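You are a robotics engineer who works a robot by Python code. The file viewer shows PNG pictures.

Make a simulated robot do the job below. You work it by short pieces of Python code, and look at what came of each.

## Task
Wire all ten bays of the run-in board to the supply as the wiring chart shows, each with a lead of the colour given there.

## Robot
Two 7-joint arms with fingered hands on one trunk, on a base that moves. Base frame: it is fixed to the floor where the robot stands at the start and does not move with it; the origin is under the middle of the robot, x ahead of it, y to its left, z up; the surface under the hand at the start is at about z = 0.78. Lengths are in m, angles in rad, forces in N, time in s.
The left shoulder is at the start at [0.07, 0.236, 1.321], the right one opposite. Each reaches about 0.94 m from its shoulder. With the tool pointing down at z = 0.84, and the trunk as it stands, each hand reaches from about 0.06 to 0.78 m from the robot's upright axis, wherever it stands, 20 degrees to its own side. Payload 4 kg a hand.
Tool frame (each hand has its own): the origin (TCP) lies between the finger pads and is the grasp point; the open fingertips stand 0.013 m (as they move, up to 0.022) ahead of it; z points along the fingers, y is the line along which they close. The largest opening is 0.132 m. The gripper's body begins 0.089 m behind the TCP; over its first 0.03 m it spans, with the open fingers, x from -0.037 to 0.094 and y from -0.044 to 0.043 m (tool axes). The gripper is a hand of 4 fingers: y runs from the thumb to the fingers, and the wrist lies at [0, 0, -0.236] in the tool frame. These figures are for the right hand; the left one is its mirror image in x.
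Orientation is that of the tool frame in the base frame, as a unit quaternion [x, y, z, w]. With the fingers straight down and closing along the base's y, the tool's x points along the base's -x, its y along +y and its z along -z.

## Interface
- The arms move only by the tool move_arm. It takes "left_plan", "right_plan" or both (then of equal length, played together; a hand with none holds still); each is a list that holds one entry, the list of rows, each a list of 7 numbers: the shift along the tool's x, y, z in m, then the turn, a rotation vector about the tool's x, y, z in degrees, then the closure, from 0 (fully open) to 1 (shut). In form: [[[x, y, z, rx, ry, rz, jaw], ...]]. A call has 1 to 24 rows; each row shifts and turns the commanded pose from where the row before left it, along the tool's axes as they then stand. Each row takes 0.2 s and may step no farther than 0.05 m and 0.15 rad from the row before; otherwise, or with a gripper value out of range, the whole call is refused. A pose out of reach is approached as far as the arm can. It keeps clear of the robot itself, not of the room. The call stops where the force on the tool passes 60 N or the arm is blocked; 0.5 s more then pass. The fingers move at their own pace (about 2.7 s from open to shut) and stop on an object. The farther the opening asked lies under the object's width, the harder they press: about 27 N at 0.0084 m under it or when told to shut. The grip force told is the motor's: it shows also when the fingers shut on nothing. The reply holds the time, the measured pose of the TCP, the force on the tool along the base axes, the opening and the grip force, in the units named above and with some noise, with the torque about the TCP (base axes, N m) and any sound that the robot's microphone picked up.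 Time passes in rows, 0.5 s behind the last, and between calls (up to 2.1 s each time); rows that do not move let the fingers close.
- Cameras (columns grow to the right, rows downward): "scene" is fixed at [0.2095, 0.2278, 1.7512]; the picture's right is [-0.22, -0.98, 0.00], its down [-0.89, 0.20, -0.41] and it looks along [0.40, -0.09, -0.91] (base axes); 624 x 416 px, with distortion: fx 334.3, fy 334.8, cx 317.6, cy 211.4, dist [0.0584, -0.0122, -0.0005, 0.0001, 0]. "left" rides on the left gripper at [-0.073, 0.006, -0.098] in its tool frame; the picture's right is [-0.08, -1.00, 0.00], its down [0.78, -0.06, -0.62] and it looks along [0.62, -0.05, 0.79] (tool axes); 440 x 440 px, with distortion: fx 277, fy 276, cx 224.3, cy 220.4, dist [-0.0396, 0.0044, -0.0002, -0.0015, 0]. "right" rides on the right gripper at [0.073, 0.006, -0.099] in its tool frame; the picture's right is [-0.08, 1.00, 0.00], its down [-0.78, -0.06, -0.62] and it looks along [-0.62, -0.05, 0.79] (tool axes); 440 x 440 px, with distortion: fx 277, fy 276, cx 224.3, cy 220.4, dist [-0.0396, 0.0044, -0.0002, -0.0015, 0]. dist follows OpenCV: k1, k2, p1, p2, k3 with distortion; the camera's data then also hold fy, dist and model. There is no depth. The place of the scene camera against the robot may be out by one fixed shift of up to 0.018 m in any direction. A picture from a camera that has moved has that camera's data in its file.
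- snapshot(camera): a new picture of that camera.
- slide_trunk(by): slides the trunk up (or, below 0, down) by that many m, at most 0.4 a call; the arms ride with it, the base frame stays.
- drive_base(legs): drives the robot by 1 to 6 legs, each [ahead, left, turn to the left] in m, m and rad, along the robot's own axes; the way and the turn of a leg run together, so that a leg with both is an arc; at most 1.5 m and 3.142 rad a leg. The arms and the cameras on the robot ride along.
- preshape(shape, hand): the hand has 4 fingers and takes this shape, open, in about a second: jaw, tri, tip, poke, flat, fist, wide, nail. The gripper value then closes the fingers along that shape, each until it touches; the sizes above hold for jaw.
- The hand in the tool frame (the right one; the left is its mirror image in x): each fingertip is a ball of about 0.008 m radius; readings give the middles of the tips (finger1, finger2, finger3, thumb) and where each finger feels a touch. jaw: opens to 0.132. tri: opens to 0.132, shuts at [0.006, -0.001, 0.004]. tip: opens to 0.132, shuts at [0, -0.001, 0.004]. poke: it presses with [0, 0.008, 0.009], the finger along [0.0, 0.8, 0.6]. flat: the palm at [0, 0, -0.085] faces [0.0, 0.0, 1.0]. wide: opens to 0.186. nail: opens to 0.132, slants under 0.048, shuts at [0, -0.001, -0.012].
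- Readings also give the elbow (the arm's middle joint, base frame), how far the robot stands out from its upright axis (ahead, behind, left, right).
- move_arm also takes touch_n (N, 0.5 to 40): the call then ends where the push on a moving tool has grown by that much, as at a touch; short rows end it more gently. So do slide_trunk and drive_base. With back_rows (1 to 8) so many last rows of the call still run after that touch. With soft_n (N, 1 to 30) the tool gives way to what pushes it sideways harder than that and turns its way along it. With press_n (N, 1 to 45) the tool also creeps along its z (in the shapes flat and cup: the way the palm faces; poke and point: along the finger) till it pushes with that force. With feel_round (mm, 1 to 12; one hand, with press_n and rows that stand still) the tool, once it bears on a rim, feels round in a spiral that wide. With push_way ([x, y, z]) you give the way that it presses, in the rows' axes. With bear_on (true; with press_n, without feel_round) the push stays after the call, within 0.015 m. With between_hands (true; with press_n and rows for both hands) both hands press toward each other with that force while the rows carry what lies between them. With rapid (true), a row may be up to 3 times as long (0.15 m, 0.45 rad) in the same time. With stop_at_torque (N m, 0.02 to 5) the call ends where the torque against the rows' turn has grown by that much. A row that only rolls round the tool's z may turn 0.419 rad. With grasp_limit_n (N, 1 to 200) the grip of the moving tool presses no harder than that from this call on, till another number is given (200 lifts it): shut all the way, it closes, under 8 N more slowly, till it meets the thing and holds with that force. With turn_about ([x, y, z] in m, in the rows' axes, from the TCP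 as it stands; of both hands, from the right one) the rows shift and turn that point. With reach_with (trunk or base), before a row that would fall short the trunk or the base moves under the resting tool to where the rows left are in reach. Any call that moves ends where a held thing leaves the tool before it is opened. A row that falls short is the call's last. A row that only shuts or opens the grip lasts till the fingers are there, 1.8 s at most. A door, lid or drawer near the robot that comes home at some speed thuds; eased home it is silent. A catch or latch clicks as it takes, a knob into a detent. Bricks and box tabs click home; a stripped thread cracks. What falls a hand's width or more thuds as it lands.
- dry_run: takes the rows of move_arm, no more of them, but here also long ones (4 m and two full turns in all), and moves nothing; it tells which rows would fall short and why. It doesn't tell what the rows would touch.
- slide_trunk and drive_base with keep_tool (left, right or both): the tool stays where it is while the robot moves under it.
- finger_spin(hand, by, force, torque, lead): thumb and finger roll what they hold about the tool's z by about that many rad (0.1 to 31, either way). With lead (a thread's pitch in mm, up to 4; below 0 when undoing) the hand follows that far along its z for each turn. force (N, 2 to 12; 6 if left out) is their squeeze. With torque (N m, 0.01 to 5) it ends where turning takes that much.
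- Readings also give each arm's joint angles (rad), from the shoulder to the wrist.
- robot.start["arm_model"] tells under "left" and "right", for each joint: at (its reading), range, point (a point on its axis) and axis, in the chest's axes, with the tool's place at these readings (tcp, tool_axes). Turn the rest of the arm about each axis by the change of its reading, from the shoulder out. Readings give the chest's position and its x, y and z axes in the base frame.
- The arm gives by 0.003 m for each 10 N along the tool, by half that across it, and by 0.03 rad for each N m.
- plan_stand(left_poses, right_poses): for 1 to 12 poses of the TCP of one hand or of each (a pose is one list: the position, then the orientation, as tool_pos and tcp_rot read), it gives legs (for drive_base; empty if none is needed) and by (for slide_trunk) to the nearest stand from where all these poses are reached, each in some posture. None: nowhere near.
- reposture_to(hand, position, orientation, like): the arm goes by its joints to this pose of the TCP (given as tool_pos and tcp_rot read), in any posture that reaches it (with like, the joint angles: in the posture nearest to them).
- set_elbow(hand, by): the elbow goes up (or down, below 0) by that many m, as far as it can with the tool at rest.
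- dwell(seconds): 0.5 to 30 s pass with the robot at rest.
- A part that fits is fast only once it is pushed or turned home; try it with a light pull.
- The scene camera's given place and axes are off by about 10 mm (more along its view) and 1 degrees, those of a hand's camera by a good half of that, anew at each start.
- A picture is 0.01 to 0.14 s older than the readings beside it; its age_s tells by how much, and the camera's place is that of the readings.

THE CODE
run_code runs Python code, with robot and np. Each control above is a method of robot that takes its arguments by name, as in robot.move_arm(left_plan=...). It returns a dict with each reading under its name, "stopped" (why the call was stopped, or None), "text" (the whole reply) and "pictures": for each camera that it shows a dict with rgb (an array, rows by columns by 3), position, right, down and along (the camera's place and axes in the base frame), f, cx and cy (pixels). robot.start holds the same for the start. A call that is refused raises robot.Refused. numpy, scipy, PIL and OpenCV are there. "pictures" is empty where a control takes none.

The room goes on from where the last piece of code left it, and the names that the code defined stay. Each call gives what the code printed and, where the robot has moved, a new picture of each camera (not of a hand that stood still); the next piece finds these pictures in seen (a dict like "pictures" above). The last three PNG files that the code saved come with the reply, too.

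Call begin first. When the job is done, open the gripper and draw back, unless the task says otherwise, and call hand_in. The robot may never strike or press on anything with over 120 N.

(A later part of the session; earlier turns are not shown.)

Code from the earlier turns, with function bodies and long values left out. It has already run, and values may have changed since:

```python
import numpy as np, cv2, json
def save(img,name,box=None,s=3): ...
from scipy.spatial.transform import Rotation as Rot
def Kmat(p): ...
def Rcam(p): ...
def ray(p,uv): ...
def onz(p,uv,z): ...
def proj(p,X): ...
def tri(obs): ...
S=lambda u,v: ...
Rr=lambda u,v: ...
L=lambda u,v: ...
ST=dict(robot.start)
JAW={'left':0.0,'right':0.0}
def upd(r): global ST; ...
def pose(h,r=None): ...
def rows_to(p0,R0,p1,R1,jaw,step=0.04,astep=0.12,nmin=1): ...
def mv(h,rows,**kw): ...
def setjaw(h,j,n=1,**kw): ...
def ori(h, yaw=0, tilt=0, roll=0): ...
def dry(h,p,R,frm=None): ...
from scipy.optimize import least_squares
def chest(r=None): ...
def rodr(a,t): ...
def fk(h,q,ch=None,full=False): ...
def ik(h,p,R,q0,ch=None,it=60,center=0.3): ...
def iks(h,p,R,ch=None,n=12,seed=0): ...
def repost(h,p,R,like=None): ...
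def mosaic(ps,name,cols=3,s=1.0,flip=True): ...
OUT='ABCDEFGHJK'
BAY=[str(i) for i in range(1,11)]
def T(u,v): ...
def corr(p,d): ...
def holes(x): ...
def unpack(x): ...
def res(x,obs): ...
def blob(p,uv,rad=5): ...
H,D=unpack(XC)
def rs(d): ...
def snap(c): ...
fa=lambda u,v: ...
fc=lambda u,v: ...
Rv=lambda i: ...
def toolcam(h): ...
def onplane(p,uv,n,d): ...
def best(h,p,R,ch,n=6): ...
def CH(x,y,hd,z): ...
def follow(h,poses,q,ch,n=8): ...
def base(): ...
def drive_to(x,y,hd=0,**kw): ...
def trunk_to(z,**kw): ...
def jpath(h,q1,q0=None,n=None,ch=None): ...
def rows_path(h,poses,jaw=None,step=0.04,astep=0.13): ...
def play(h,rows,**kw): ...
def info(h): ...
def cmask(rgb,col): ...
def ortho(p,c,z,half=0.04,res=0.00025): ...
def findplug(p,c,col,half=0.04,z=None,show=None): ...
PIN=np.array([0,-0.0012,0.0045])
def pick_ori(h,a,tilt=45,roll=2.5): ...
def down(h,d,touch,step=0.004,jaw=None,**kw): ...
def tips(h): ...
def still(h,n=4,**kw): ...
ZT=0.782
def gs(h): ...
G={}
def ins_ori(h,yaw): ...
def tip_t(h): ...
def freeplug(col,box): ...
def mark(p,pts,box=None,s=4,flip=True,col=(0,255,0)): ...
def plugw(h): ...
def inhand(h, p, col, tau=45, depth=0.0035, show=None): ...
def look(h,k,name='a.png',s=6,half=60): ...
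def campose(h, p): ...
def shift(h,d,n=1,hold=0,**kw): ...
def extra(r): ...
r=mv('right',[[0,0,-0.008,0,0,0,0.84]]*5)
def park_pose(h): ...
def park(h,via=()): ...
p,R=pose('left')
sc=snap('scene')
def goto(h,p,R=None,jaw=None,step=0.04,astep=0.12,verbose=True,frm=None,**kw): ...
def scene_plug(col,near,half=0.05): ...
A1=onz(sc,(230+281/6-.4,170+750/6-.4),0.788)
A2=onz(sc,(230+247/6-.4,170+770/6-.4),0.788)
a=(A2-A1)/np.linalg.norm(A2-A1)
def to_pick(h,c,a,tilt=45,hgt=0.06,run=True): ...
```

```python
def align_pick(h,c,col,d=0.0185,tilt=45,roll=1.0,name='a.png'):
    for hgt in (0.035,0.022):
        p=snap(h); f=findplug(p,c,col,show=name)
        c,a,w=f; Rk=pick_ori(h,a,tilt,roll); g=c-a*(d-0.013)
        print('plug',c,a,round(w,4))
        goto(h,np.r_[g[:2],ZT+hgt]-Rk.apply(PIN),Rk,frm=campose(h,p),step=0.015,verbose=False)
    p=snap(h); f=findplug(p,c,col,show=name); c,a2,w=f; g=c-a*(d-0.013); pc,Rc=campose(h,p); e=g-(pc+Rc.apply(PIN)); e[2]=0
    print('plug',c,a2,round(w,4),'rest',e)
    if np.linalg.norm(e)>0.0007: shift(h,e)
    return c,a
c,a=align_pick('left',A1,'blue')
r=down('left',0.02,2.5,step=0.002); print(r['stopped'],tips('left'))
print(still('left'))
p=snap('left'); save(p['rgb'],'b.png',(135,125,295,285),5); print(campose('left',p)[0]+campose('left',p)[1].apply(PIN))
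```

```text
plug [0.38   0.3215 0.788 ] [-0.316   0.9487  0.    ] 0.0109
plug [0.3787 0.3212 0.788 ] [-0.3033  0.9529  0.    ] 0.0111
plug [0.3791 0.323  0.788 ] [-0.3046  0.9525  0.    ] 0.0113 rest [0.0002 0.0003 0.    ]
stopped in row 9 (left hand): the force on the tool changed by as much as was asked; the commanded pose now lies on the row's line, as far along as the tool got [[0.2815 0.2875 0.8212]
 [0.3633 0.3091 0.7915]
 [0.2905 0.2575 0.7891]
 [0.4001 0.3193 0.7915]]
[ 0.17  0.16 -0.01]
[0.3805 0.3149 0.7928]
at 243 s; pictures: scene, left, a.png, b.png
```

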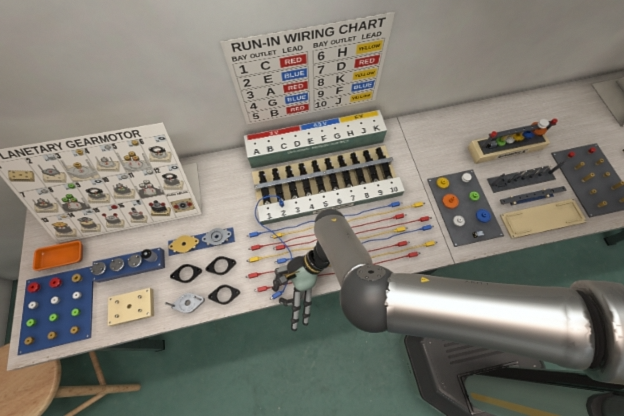

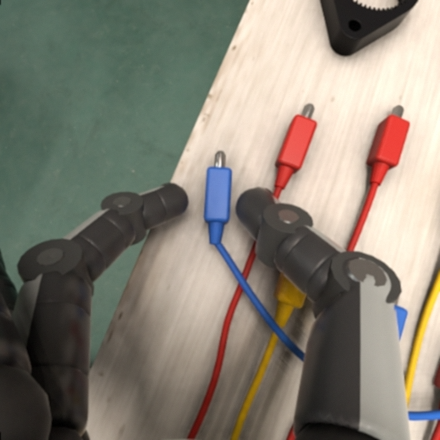

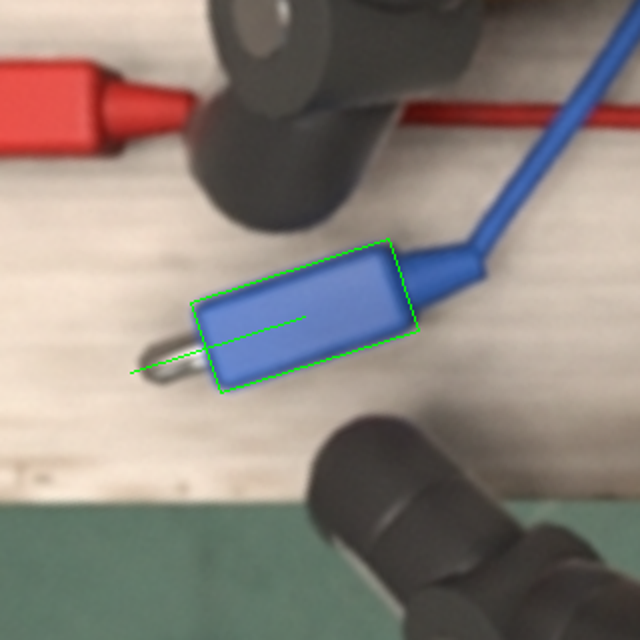

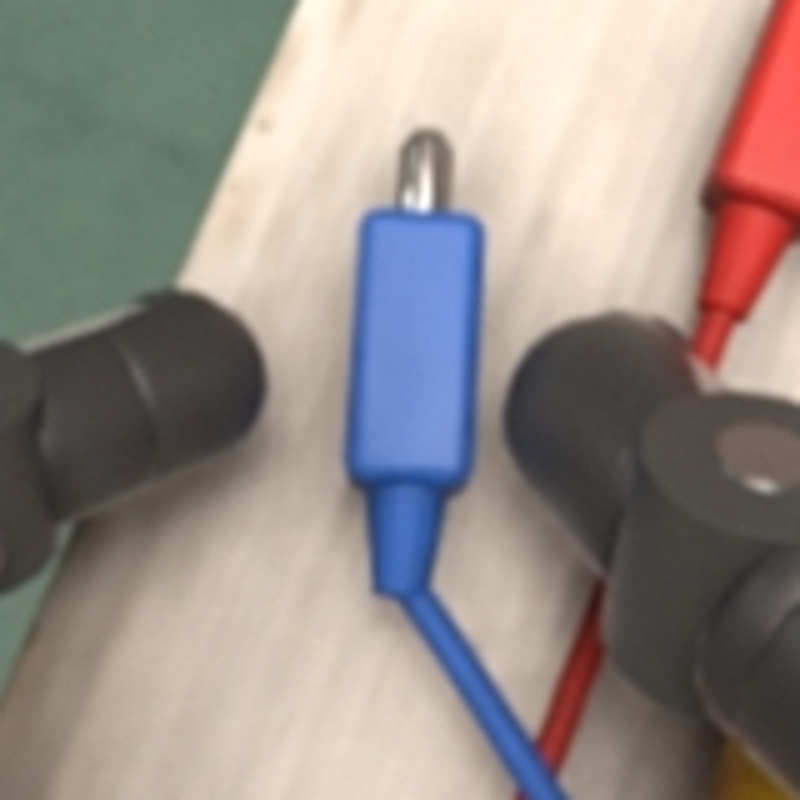

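```python
setjaw('left',0.89,2); gs('left')
r=down('left',0.004,2.0,step=0.001); print(r['stopped'],tips('left'))
down('left',0.001,None); print(still('left'))
r=setjaw('left',1.0,2,grasp_limit_n=4); gs('left')
for i in range(3): upd(robot.dwell(seconds=0.7)); gs('left')
print(ST['left_mean force'],tips('left'))
p=snap('left'); save(p['rgb'],'b.png',(135,125,295,285),5); print(campose('left',p)[0]+campose('left',p)[1].apply(PIN))
```

```text
243.9 [-0.0227  0.0953 -0.0066 -0.0001  0.0123  0.0041  0.0229  0.0952 -0.0066 -0.0005 -0.0141  0.0034] 2.1 0.0126 [None, [0.0002, 0.0063, 0.0044], None, [-0.0009, -0.0055, 0.0041]]
stopped in row 3 (left hand): the force on the tool changed by as much as was asked; the commanded pose now lies on the row's line, as far along as the tool got [[0.2837 0.2899 0.8196]
 [0.3661 0.3099 0.7919]
 [0.2927 0.2588 0.7871]
 [0.3955 0.3181 0.7921]]
[-0.49 -0.7   3.02]
247.8 [-0.024   0.0971 -0.0074 -0.0009  0.0111  0.006   0.0231  0.0969 -0.0069  0.0005 -0.0132  0.0039] 4.0 0.0059 [None, [-0.0005, 0.0054, 0.0054], None, [0.0019, -0.0113, 0.0091]]
248.5 [-0.0229  0.087  -0.0019 -0.0009  0.0111  0.006   0.024   0.0875 -0.0009  0.0005 -0.0132  0.0039] 3.8 0.0054 [None, [-0.0002, 0.0057, 0.0063], None, [0.0022, -0.0104, 0.0091]]
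249.2 [-0.0229  0.087  -0.0019 -0.0009  0.0111  0.006   0.024   0.0875 -0.0009  0.0005 -0.0132  0.0039] 3.8 0.0054 [None, [-0.0001, 0.0049, 0.0055], None, [0.0016, -0.0108, 0.0086]]
249.9 [-0.0229  0.087  -0.0019 -0.0009  0.0111  0.006   0.024   0.0875 -0.0009  0.0005 -0.0132  0.0039] 4.2 0.0054 [None, [0.0001, 0.0052, 0.0062], None, [0.0019, -0.0109, 0.0092]]
[1.29, 0.02, 3.02] [[0.2937 0.2986 0.8135]
 [0.3688 0.3121 0.7914]
 [0.3027 0.2674 0.7796]
 [0.3927 0.3171 0.7915]]
[0.3816 0.3152 0.7923]
at 250 s; pictures: scene, left, b.png
```

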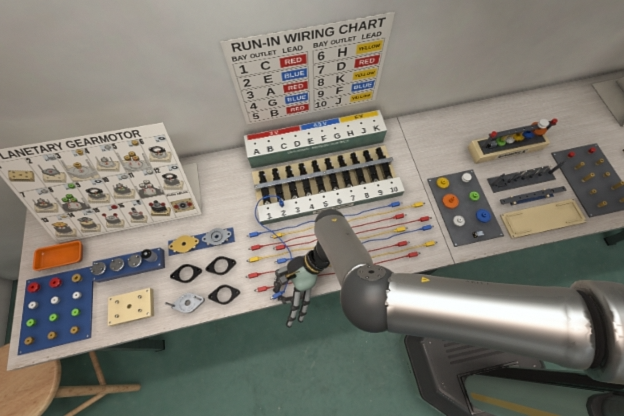

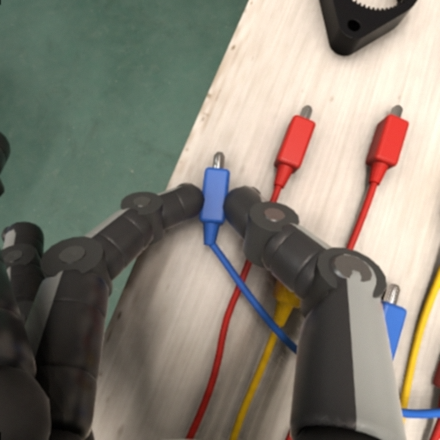

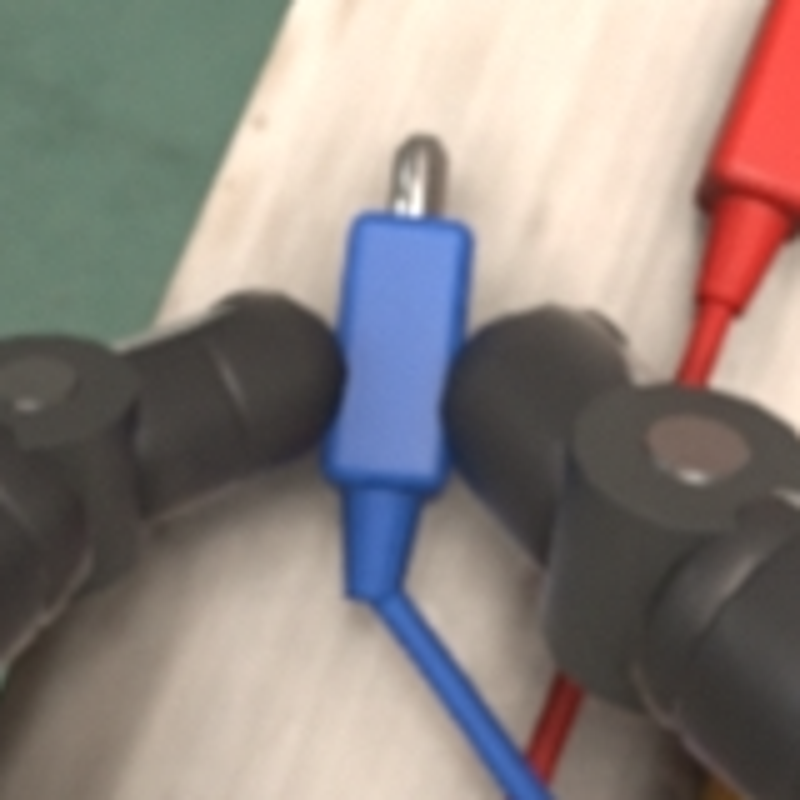

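```python
r=down('left',-0.03,None,step=0.006); gs('left')
for lim in (12,200): setjaw('left',1.0,4,grasp_limit_n=lim); gs('left')
p=snap('left'); G['left']=inhand('left',p,'blue',show='a.png'); print(G['left']); save(p['rgb'],'b.png',(135,125,295,285),5)
```

```text
251.3 [-0.0226  0.0911 -0.0033  0.      0.0123  0.006   0.0235  0.0912 -0.0033  0.0005 -0.0132  0.0039] 2.9 0.0053 [None, [-0.0009, 0.0066, 0.0054], None, [-0.0003, -0.0066, 0.0043]]
252.2 [-0.0227  0.0828  0.0004  0.      0.0123  0.006   0.0231  0.0863  0.0001  0.0004 -0.0133  0.0044] 5.3 0.0052 [None, [-0.0001, 0.0059, 0.0061], None, [-0.0004, -0.0058, 0.0039]]
253.1 [-0.0233  0.0772  0.0032 -0.0001  0.0102  0.0057  0.0229  0.0808  0.0026 -0.0007 -0.012   0.0027] 12.6 0.0058 [None, [0.0003, 0.0063, 0.0051], None, [-0.0008, -0.0064, 0.0034]]
inhand front 0.0160 lat 0.0003 slope -0.048 width 0.0110
{'c': array([ 0.0003, -0.0005,  0.0091]), 'a': array([-0.7063, -0.048 ,  0.7063]), 'front': np.float64(0.015999999999999723)}
at 253 s; pictures: scene, left, a.png, b.png
```

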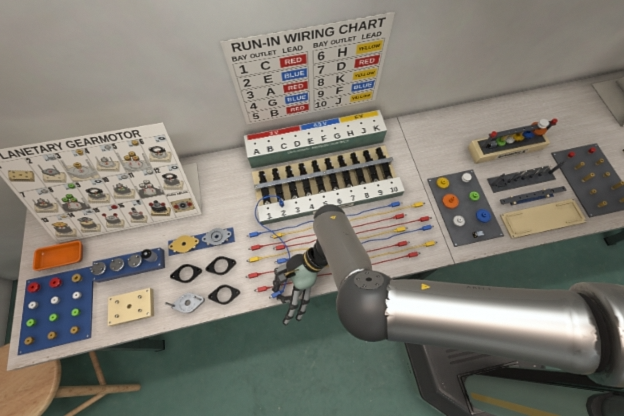

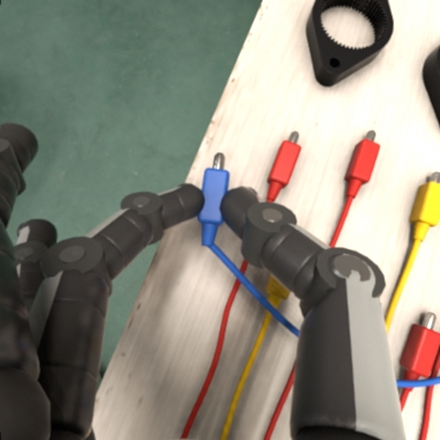

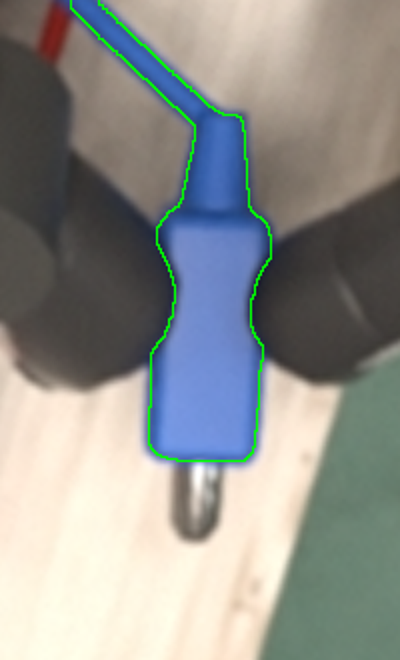

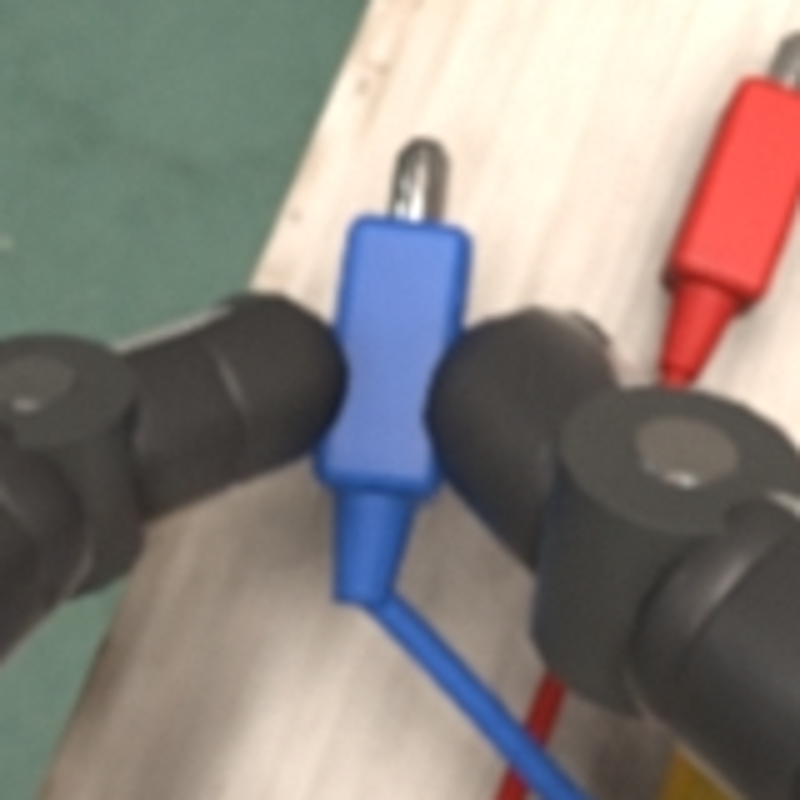

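```python
Ri=ins_ori('left',-10)
p,R=pose('left')
path=[(p+[0.02,-0.02,0.07],R),([0.46,0.24,0.96],ori('left',-60,15)),([0.54,0.16,1.0],ori('left',-40,-20)),([0.60,0.12,1.0],Ri)]
t=robot.dry_run(left_plan=[rows_path('left',path,step=0.3,astep=0.8)])['text']; print(t)
if t.startswith('every'):
    play('left',rows_path('left',path,step=0.025,astep=0.1)); info('left')
    drive_to(0.13,-0.05,keep_tool='left'); info('left')
p=snap('scene'); save(p['rgb'],'a.png',(220,110,460,310),4)
```

```text
every row is in reach
left fingertips at the last pose, as now bent (base frame): [[0.573, 0.043, 0.987], [0.603, 0.107, 0.997], [0.604, 0.037, 1.02], [0.605, 0.131, 0.998]]
left [0.6018, 0.1191, 1.0006] q [1.656, 1.726, -1.995, 1.854, -0.461, -0.003, -0.079] el [0.1139, 0.1808, 1.3167] F [0.7, 0.5, -1.0] w 0.0053 grip 12.4
base [0.1049, -0.1714, -0.006] stopped in leg 1: the robot was blocked (the scanner: something stands in the base's way); the commanded pose is now the measured one
left [0.6021, 0.1148, 1.0017] q [1.496, 1.485, -1.99, 2.375, -0.379, -0.674, 0.237] el [0.2337, 0.4028, 1.3208] F [-0.2, 0.2, -0.5] w 0.0053 grip 11.8
at 269 s; pictures: scene, right, left, a.png
```

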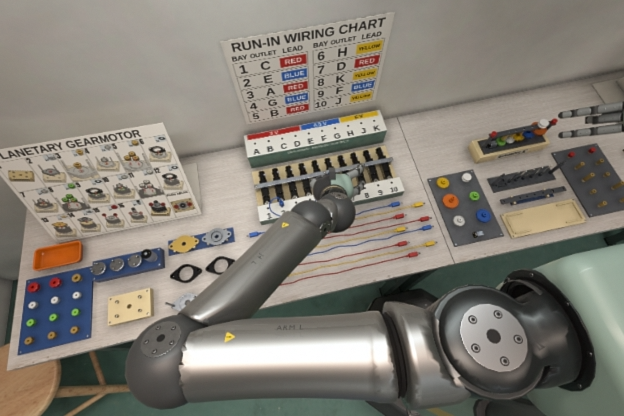

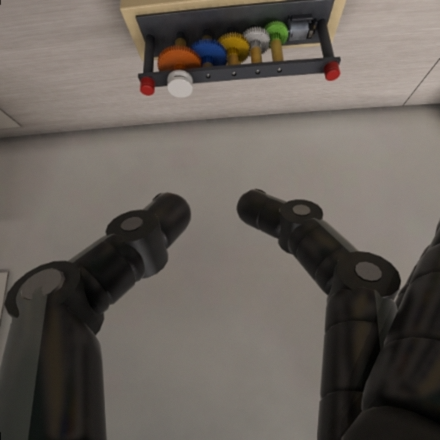

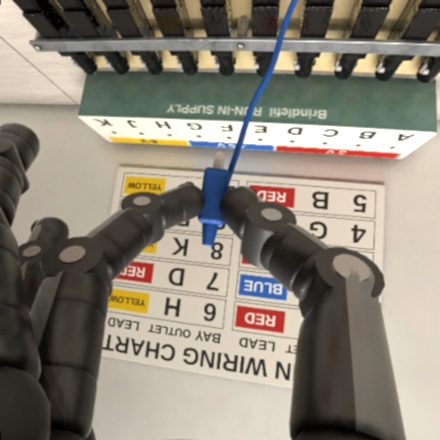

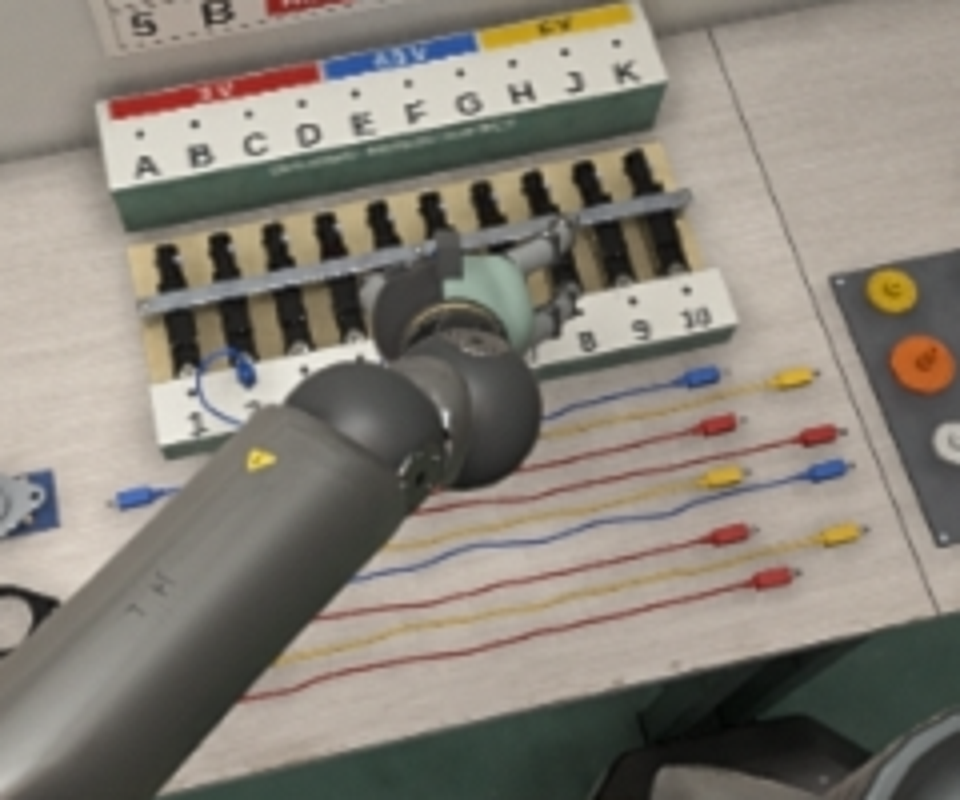

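```python
drive_to(0.075,-0.171,keep_tool='left')
tgt=H['E']+[0,0,0.025]-Ri.apply(tip_t('left'))
path=[([0.76,0.125,0.98],Ri),(tgt+[0,0,0.025],Ri),(tgt,Ri)]
t=robot.dry_run(left_plan=[rows_path('left',path,step=0.3,astep=0.8)])['text']; print(t)
if t.startswith('every'): play('left',rows_path('left',path,step=0.02,astep=0.1)); info('left')
setjaw('right',0.55)
path=[([0.66,-0.35,1.06],ori('right',40,-30)),([0.77,-0.10,0.97],ori('right',75,-20))]
t=robot.dry_run(right_plan=[rows_path('right',path,step=0.3,astep=0.8)])['text']; print(t)
if t.startswith('every'): play('right',rows_path('right',path)); info('right')
p=snap('left'); G['left']=inhand('left',p,'blue',show='b.png')
pl,pr=look('left','E')
```

```text
base [0.077, -0.1743, -0.004] None
every row is in reach
left fingertips at the last pose, as now bent (base frame): [[0.818, 0.049, 0.89], [0.848, 0.112, 0.901], [0.851, 0.044, 0.922], [0.85, 0.136, 0.902]]
left [0.8449, 0.1239, 0.9042] q [1.354, 0.782, -1.904, 1.279, -0.295, -0.22, 0.272] el [0.4044, 0.2837, 1.2659] F [-0.9, 0.0, -0.2] w 0.0053 grip 12.9
every row is in reach
right fingertips at the last pose, as now bent (base frame): [[0.666, -0.098, 0.972], [0.734, -0.089, 0.966], [0.677, -0.056, 0.988], [0.808, -0.109, 0.967]]
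right [0.7723, -0.0988, 0.9709] q [1.494, -0.148, -1.745, 0.494, -1.131, 0.312, -0.59] el [0.486, -0.3296, 1.3063] F [-1.0, 1.1, 0.2] w 0.0588 grip 0.0
inhand front 0.0160 lat 0.0003 slope -0.044 width 0.0106
tip-hole [-0.0009  0.0011  0.0238] axis [-0.0012 -0.0048 -1.    ]
at 280 s; pictures: scene, right, left, b.png, a.png
```

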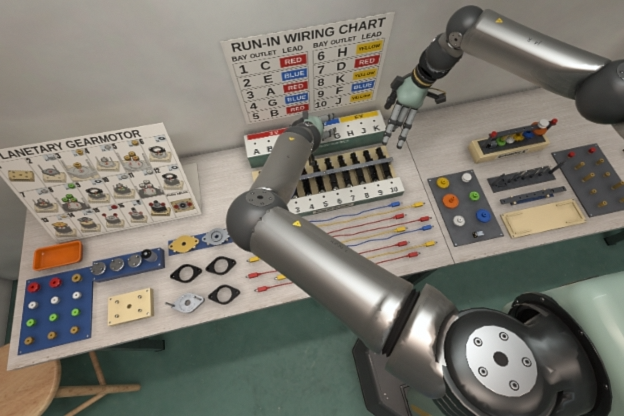

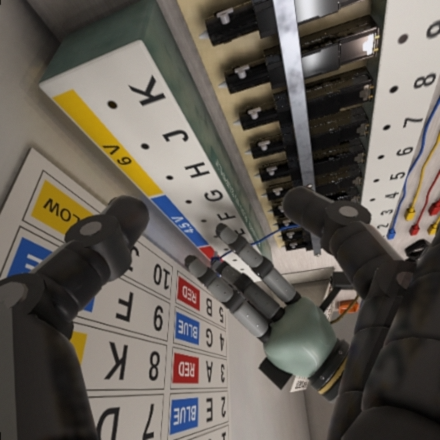

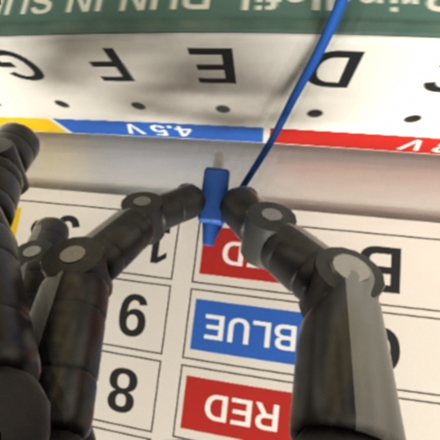

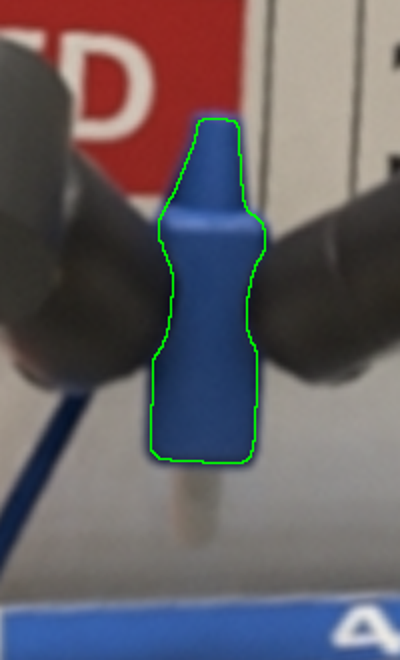

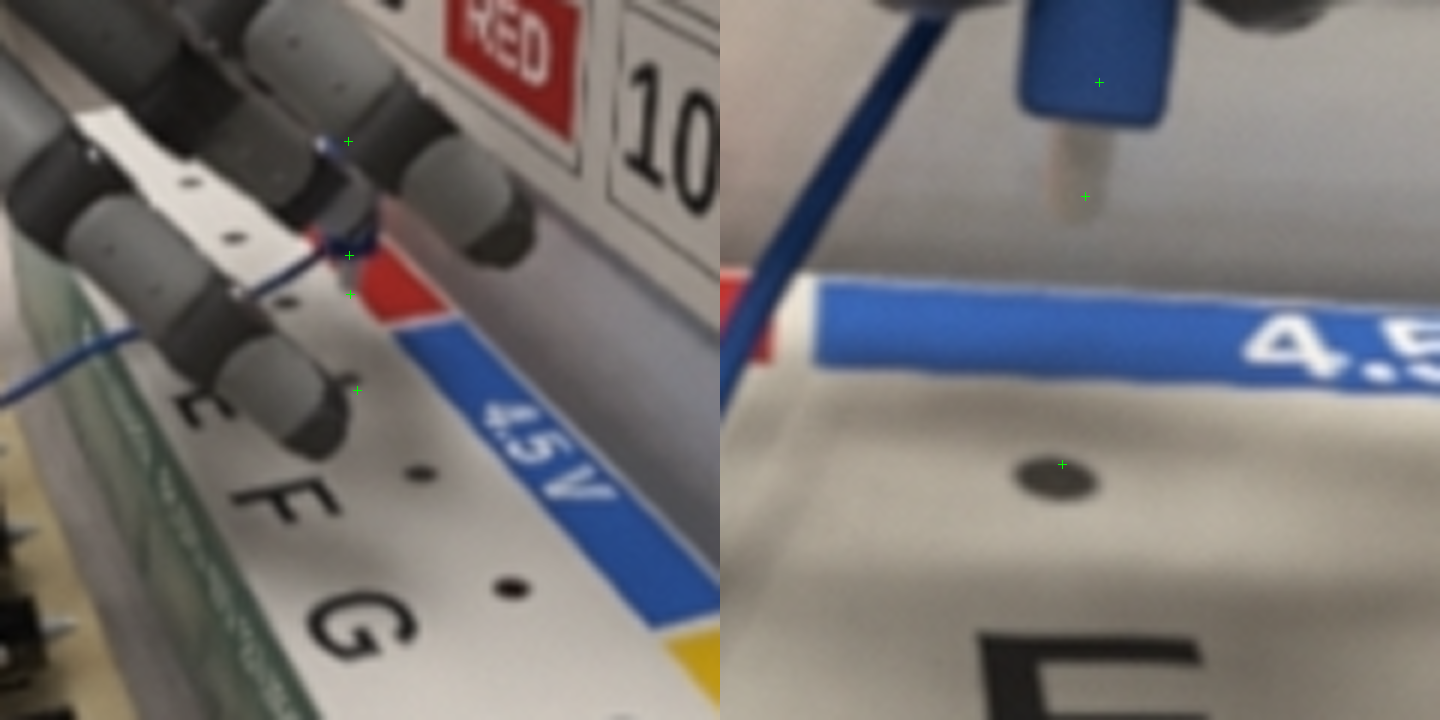

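```python
FILLED={'2':'blue'}
def blob2(p,uv,rad=7):
    g=p['rgb'].astype(float).mean(2); u,v=int(round(uv[0])),int(round(uv[1])); Wx,Wy=rad+10,rad+5
    if u<Wx or v<Wy or u>=g.shape[1]-Wx or v>=g.shape[0]-Wy: return None
    w=g[v-Wy:v+Wy+1,u-Wx:u+Wx+1]; yy,xx=np.mgrid[-Wy:Wy+1,-Wx:Wx+1]
    ws=cv2.GaussianBlur(w,(0,0),1); m=np.where(np.hypot(xx,yy)<=rad,ws,999); iy,ix=np.unravel_index(m.argmin(),m.shape); mn=ws[iy,ix]
    bg=np.median(w[np.hypot((xx-xx[iy,ix])/1.5,yy-yy[iy,ix])<8])
    bg=max(bg,np.percentile(w,60))
    if bg<80 or mn>bg*0.72: return None
    n,l=cv2.connectedComponents((w<(bg+mn)/2).astype(np.uint8))
    if l[iy,ix]==0: return None
    b=l==l[iy,ix]
    if b[0].any() or b[-1].any() or b[:,0].any() or b[:,-1].any() or b.sum()<4: return None
    sat=np.ptp(p['rgb'][v-Wy:v+Wy+1,u-Wx:u+Wx+1][b].astype(float).mean(0))
    if sat>30: return None
    b=cv2.dilate(b.astype(np.uint8),np.ones((3,3)))>0; wt=np.clip(bg-w-0.1*(bg-mn),0,None)*b
    return np.array([u+(wt*xx).sum()/wt.sum(),v+(wt*yy).sum()/wt.sum()])
def refine(p,keys=None,verbose=True,skip=()):
    ob=[]
    for k in (keys or H):
        if k in FILLED or k in skip: continue
        dd=p['position']-H[k]
        if dd[2]/np.linalg.norm(dd)<0.2 or -dd@p['along']<0.05: continue
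        uv=proj(p,H[k])[0]; b=blob2(p,uv)
        if b is not None and np.linalg.norm(b-uv)<8: ob.append((k,b))
    if not ob: 
        print('no holes seen'); return p,[]
    X=np.array([H[k] for k,b in ob]); U=np.array([b for k,b in ob])
    f=lambda d:np.r_[((proj(corr(p,d),X)-U)/0.5).ravel(),d[:3]/0.004,d[3:]/0.0012]
    s=least_squares(f,np.zeros(6),x_scale=0.003,loss='soft_l1',f_scale=1.5); q=corr(p,s.x)
    if verbose: print('holes',[k for k,b in ob],'shift',q['position']-p['position'],'res %.2f'%(np.abs(s.fun[:-6]).max()*0.5))
    return q,[k for k,b in ob]
PINLEN=0.010
def tip_t(h): return G[h]['c']+G[h]['a']*(0.013+PINLEN)
def look(h,k,name='a.png',s=6,half=60,other=True):
    o='left' if h=='right' else 'right'
    pr,ks=refine(snap(h),BAY if k in BAY else list(OUT)); pt,Rt=campose(h,pr)
    c,a=pt+Rt.apply(G[h]['c']),Rt.apply(G[h]['a']); pts=[c+a*(0.013+PINLEN),c+a*0.013,c-a*0.012,H[k]]; ims=[]
    ps=[pr]
    if other: ps=[refine(snap(o))[0],pr]
    for p in ps:
        cc=proj(p,H[k]+[0,0,0.01])[0]; x0,y0=[int(np.clip(v-half,0,440-2*half)) for v in cc]
        ims.append(mark(p,pts,(x0,y0,x0+2*half,y0+2*half),s))
    if name: save(np.hstack(ims),name,None,1)
    e=pts[0]-H[k]; print('tip-hole',e,'axis',a); return e,ps
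e,ps=look('left','E','b.png')
shift('left',-e+[0,0,0.008],4,2)
e,ps=look('left','E')
```

```text
holes ['C', 'D', 'E', 'F', 'G'] shift [ 0.0012 -0.0007  0.0005] res 0.26
holes ['4', '5', '6', '7', '8', '9', 'F', 'G', 'H', 'J', 'K'] shift [ 0.0015 -0.0023 -0.0001] res 0.26
tip-hole [-0.0012  0.0011  0.0228] axis [-0.002  -0.0034 -1.    ]
holes ['C', 'E', 'F', 'G'] shift [0.0004 0.0002 0.0011] res 0.48
holes ['4', '5', '6', '7', '8', '9', 'G', 'H', 'J', 'K'] shift [ 0.0008 -0.0015  0.0007] res 0.30
tip-hole [-0.0003 -0.0008  0.0075] axis [ 0.0004 -0.0037 -1.    ]
at 282 s; pictures: scene, left, b.png, a.png
```

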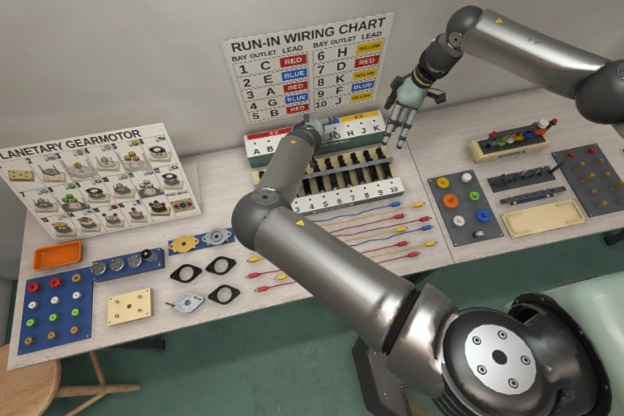

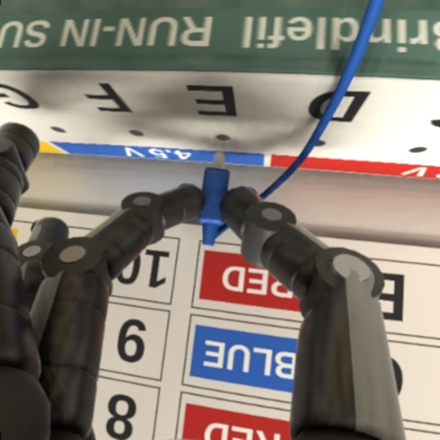

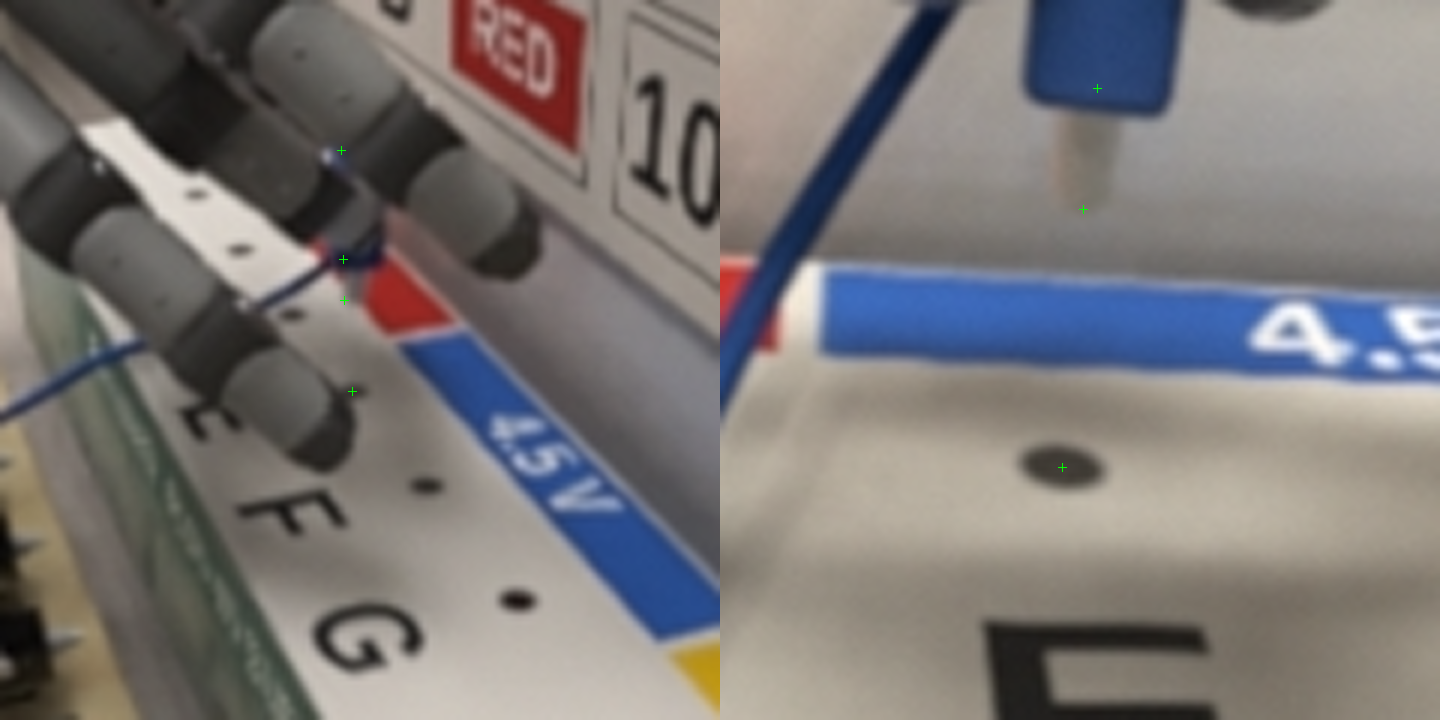

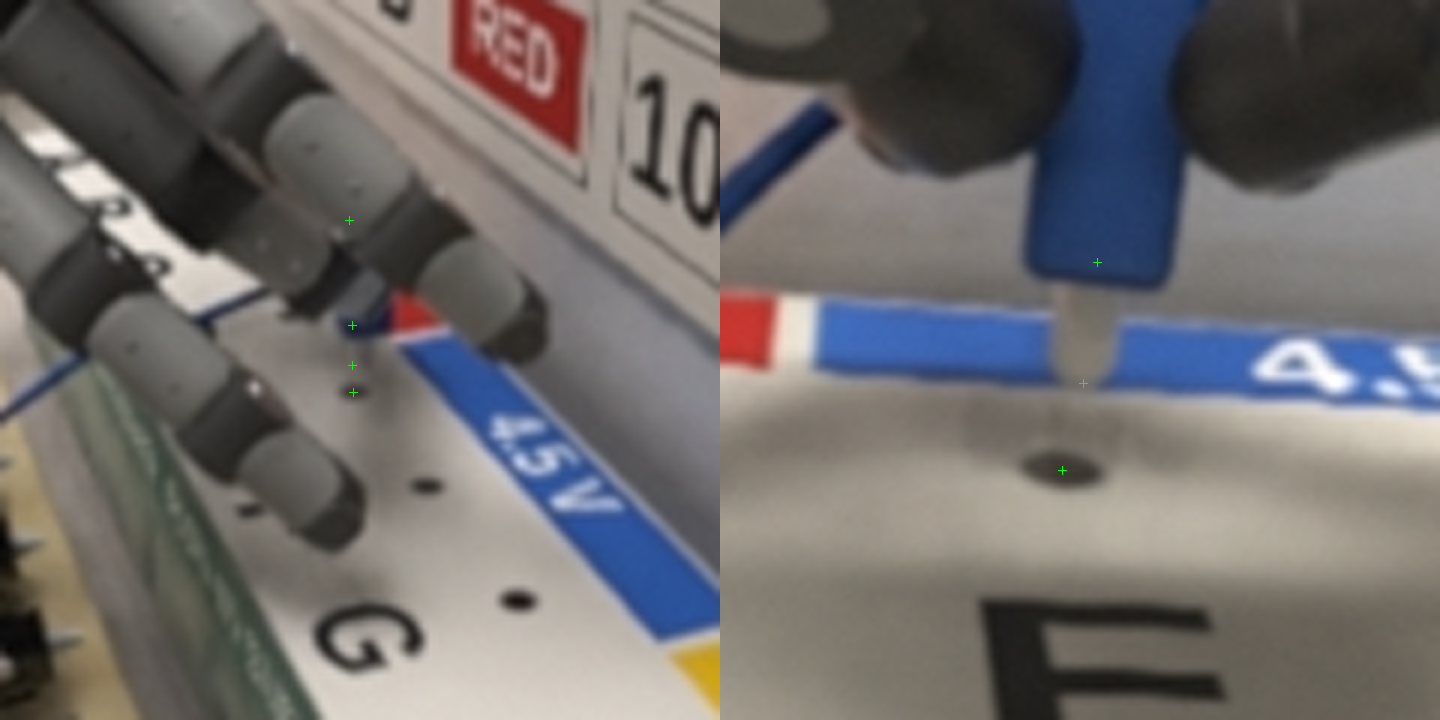

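```python
G['left']=inhand('left',ps[-1],'blue',depth=0.005)
e,ps=look('left','E',None,other=False)
shift('left',-e+[0,0,0.003],3,2)
e,ps=look('left','E','b.png')
if np.linalg.norm(e[:2])>0.0006: shift('left',[-e[0],-e[1],0],1,2)
print(still('left'))
r=down('left',0.008,3,step=0.001); print(r['stopped'],still('left')); gs('left')
e,ps=look('left','E')
```

```text
inhand front 0.0164 lat 0.0003 slope -0.034 width 0.0108
holes ['C', 'E', 'F', 'G'] shift [0.0004 0.0002 0.0011] res 0.49
tip-hole [ 0.0011 -0.0012  0.0071] axis [-0.0014 -0.0138 -0.9999]
holes ['C', 'F', 'G'] shift [-0.0004 -0.      0.0005] res 0.35
holes ['4', '5', '6', '7', '8', '9', 'F', 'G', 'H', 'J', 'K'] shift [ 0.0007 -0.0015  0.0008] res 0.61
tip-hole [0.0004 0.0007 0.0036] axis [-0.0049 -0.0137 -0.9999]
[ 0.11 -0.03 -0.08]
stopped in row 8 (left hand): the force on the tool changed by as much as was asked; the commanded pose now lies on the row's line, as far along as the tool got [-0.51 -0.06  1.24]
287.5 [-0.023   0.0776  0.0034 -0.0001  0.0102  0.0057  0.023   0.078   0.0037  0.0003 -0.0132  0.0037] 12.1 0.0047 [None, [-0.0008, 0.0057, 0.0051], None, [-0.0001, -0.0065, 0.0034]]
holes ['C', 'D', 'F', 'G'] shift [ 0.001  -0.0005 -0.0006] res 0.36
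holes ['4', '5', '6', '7', '8', '9', 'F', 'G', 'H', 'J', 'K'] shift [ 0.0007 -0.0015  0.0008] res 0.64
tip-hole [-0.0002 -0.0004 -0.0017] axis [-0.004  -0.0137 -0.9999]
at 288 s; pictures: scene, left, b.png, a.png
```

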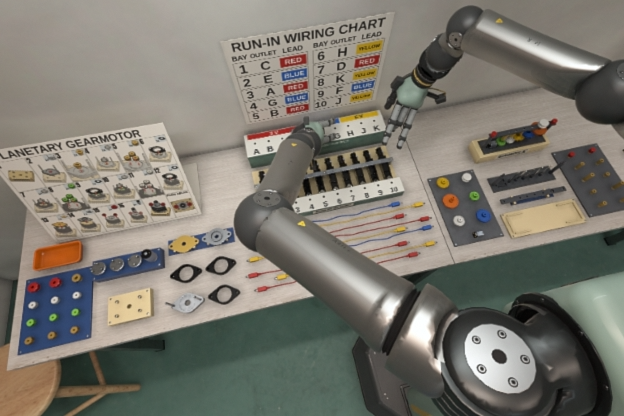

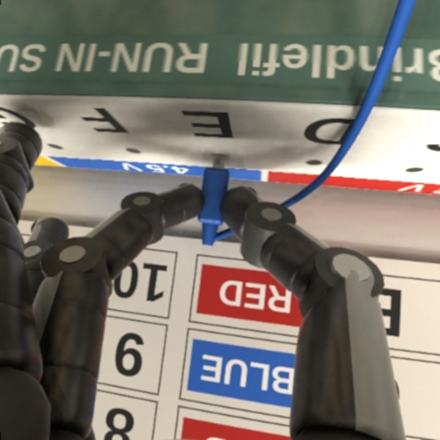

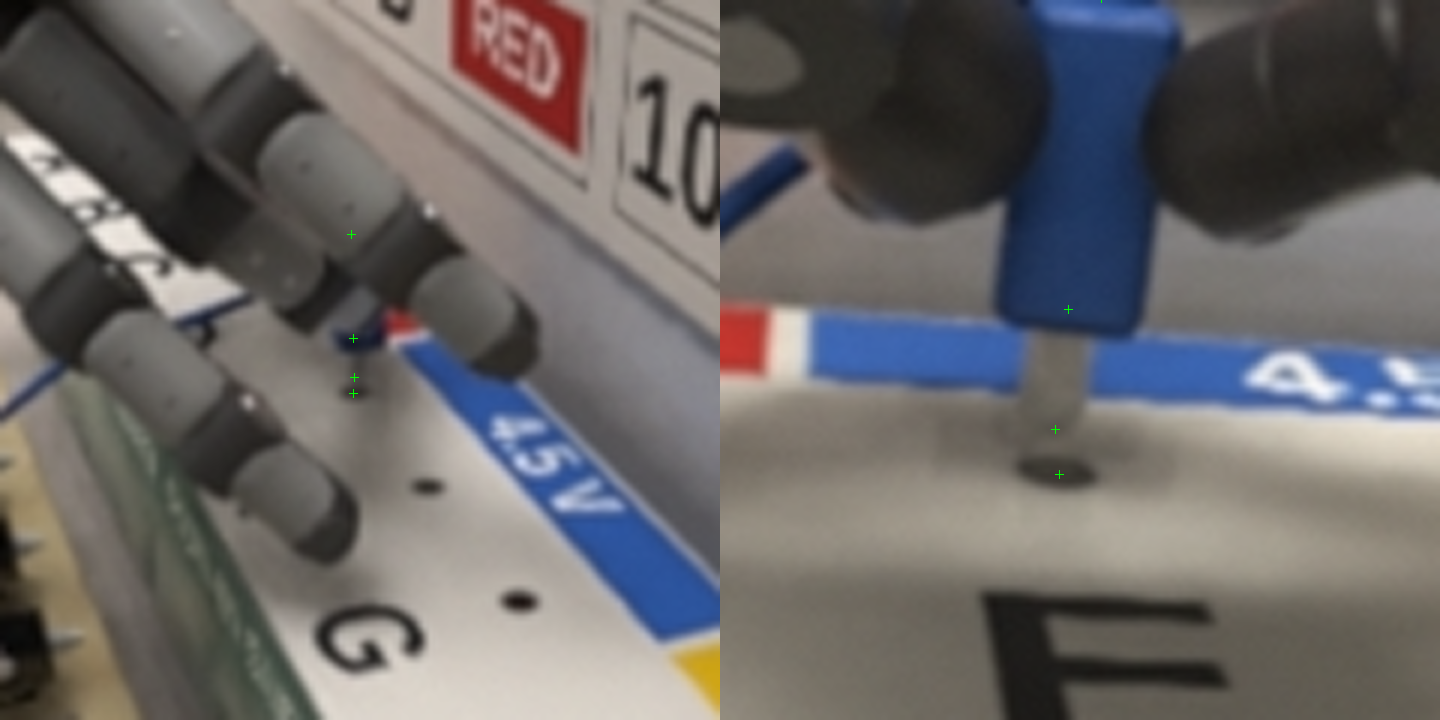

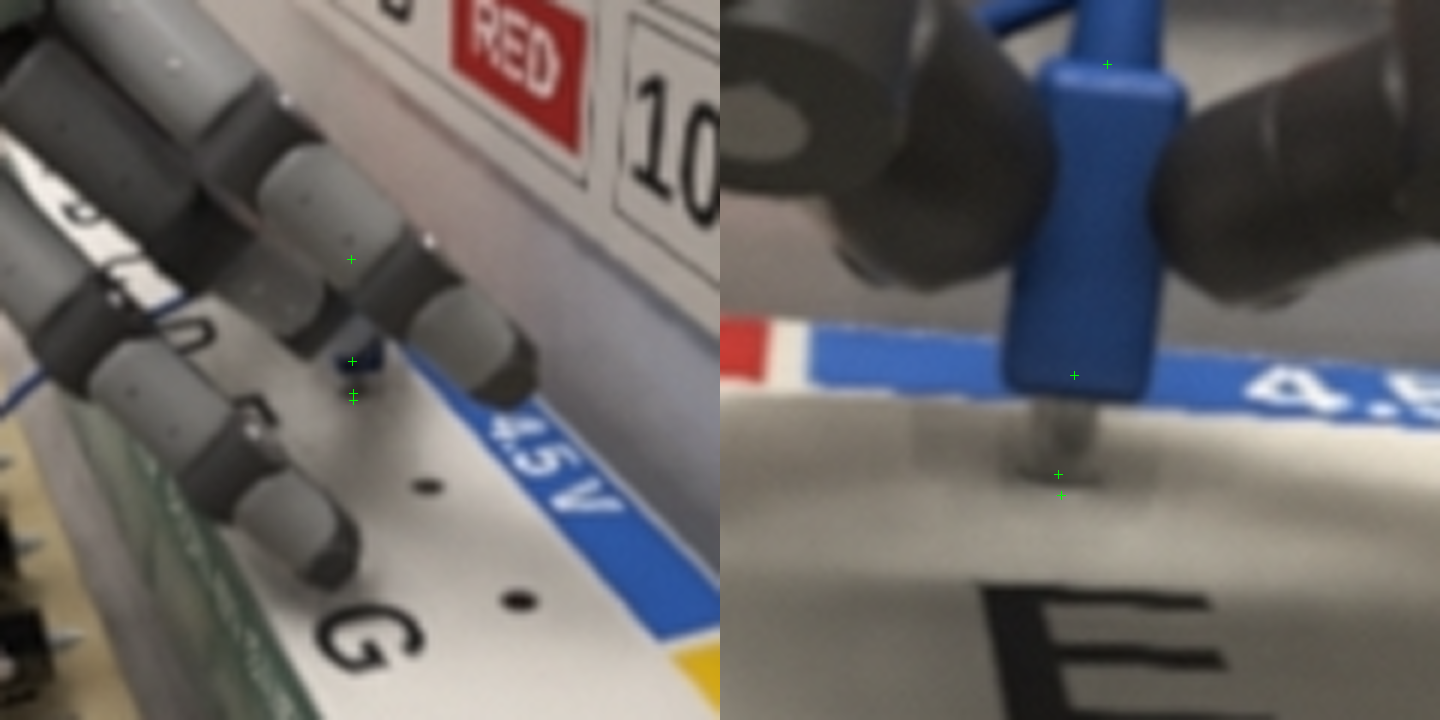

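```python
def pushlog(h,n,d=0.002,fmax=20):
    for i in range(n):
        r=shift(h,[0,0,-d],1,3); t=np.array(r[h+'_fingertips']); tc=r.get(h+'_touch') or [None]*4
        print('z %.4f'%r[h+'_tool_pos'][2],r[h+'_mean force'],r[h+'_ft_torque'],r[h+'_finger_force'],'spare',t[0,1:],'touch',[x is not None for x in tc],r['stopped'],extra(r))
        if r[h+'_mean force'][2]>fmax: break
    return r
r=pushlog('left',8,fmax=14)
e,ps=look('left','E')
```

```text
z 0.8791 [-0.6, -0.01, 3.63] [0.04, 0.03, 0.01] 27.2 spare [0.0777 0.0034] touch [False, True, False, True] None []
z 0.8784 [-0.9, 0.26, 4.95] [-0.04, -0.01, -0.01] 27.7 spare [0.0777 0.0034] touch [False, True, False, True] None []
z 0.8782 [-1.37, 0.36, 5.63] [-0.03, -0.02, 0.04] 27.2 spare [0.0777 0.0034] touch [False, True, False, True] None []
z 0.8778 [-1.64, -0.14, 7.41] [-0.02, 0.0, 0.01] 27.0 spare [0.0777 0.0034] touch [False, True, False, True] None []
z 0.8773 [-1.77, 0.76, 9.47] [0.05, -0.03, -0.02] 26.9 spare [0.0777 0.0034] touch [False, True, False, True] None []
z 0.8763 [-2.72, 0.5, 11.22] [-0.01, -0.02, 0.01] 26.6 spare [0.0777 0.0034] touch [False, True, False, True] None []
z 0.8729 [-2.21, 0.31, 11.66] [-0.13, 0.0, 0.04] 27.1 spare [0.0777 0.0034] touch [True, True, False, True] None []
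z 0.8723 [-1.97, 1.09, 13.04] [-0.34, 0.11, -0.03] 26.9 spare [0.0777 0.0034] touch [True, True, False, True] None []
holes ['C', 'D', 'F', 'G'] shift [ 0.0006 -0.0005 -0.0003] res 0.39
holes ['4', '5', '6', '7', '8', '9', 'F', 'G', 'H', 'J', 'K'] shift [ 0.0016 -0.0024  0.0003] res 0.48
tip-hole [ 0.0005 -0.0004 -0.0093] axis [ 0.0042 -0.0256 -0.9997]
at 295 s; pictures: scene, left, a.png
```

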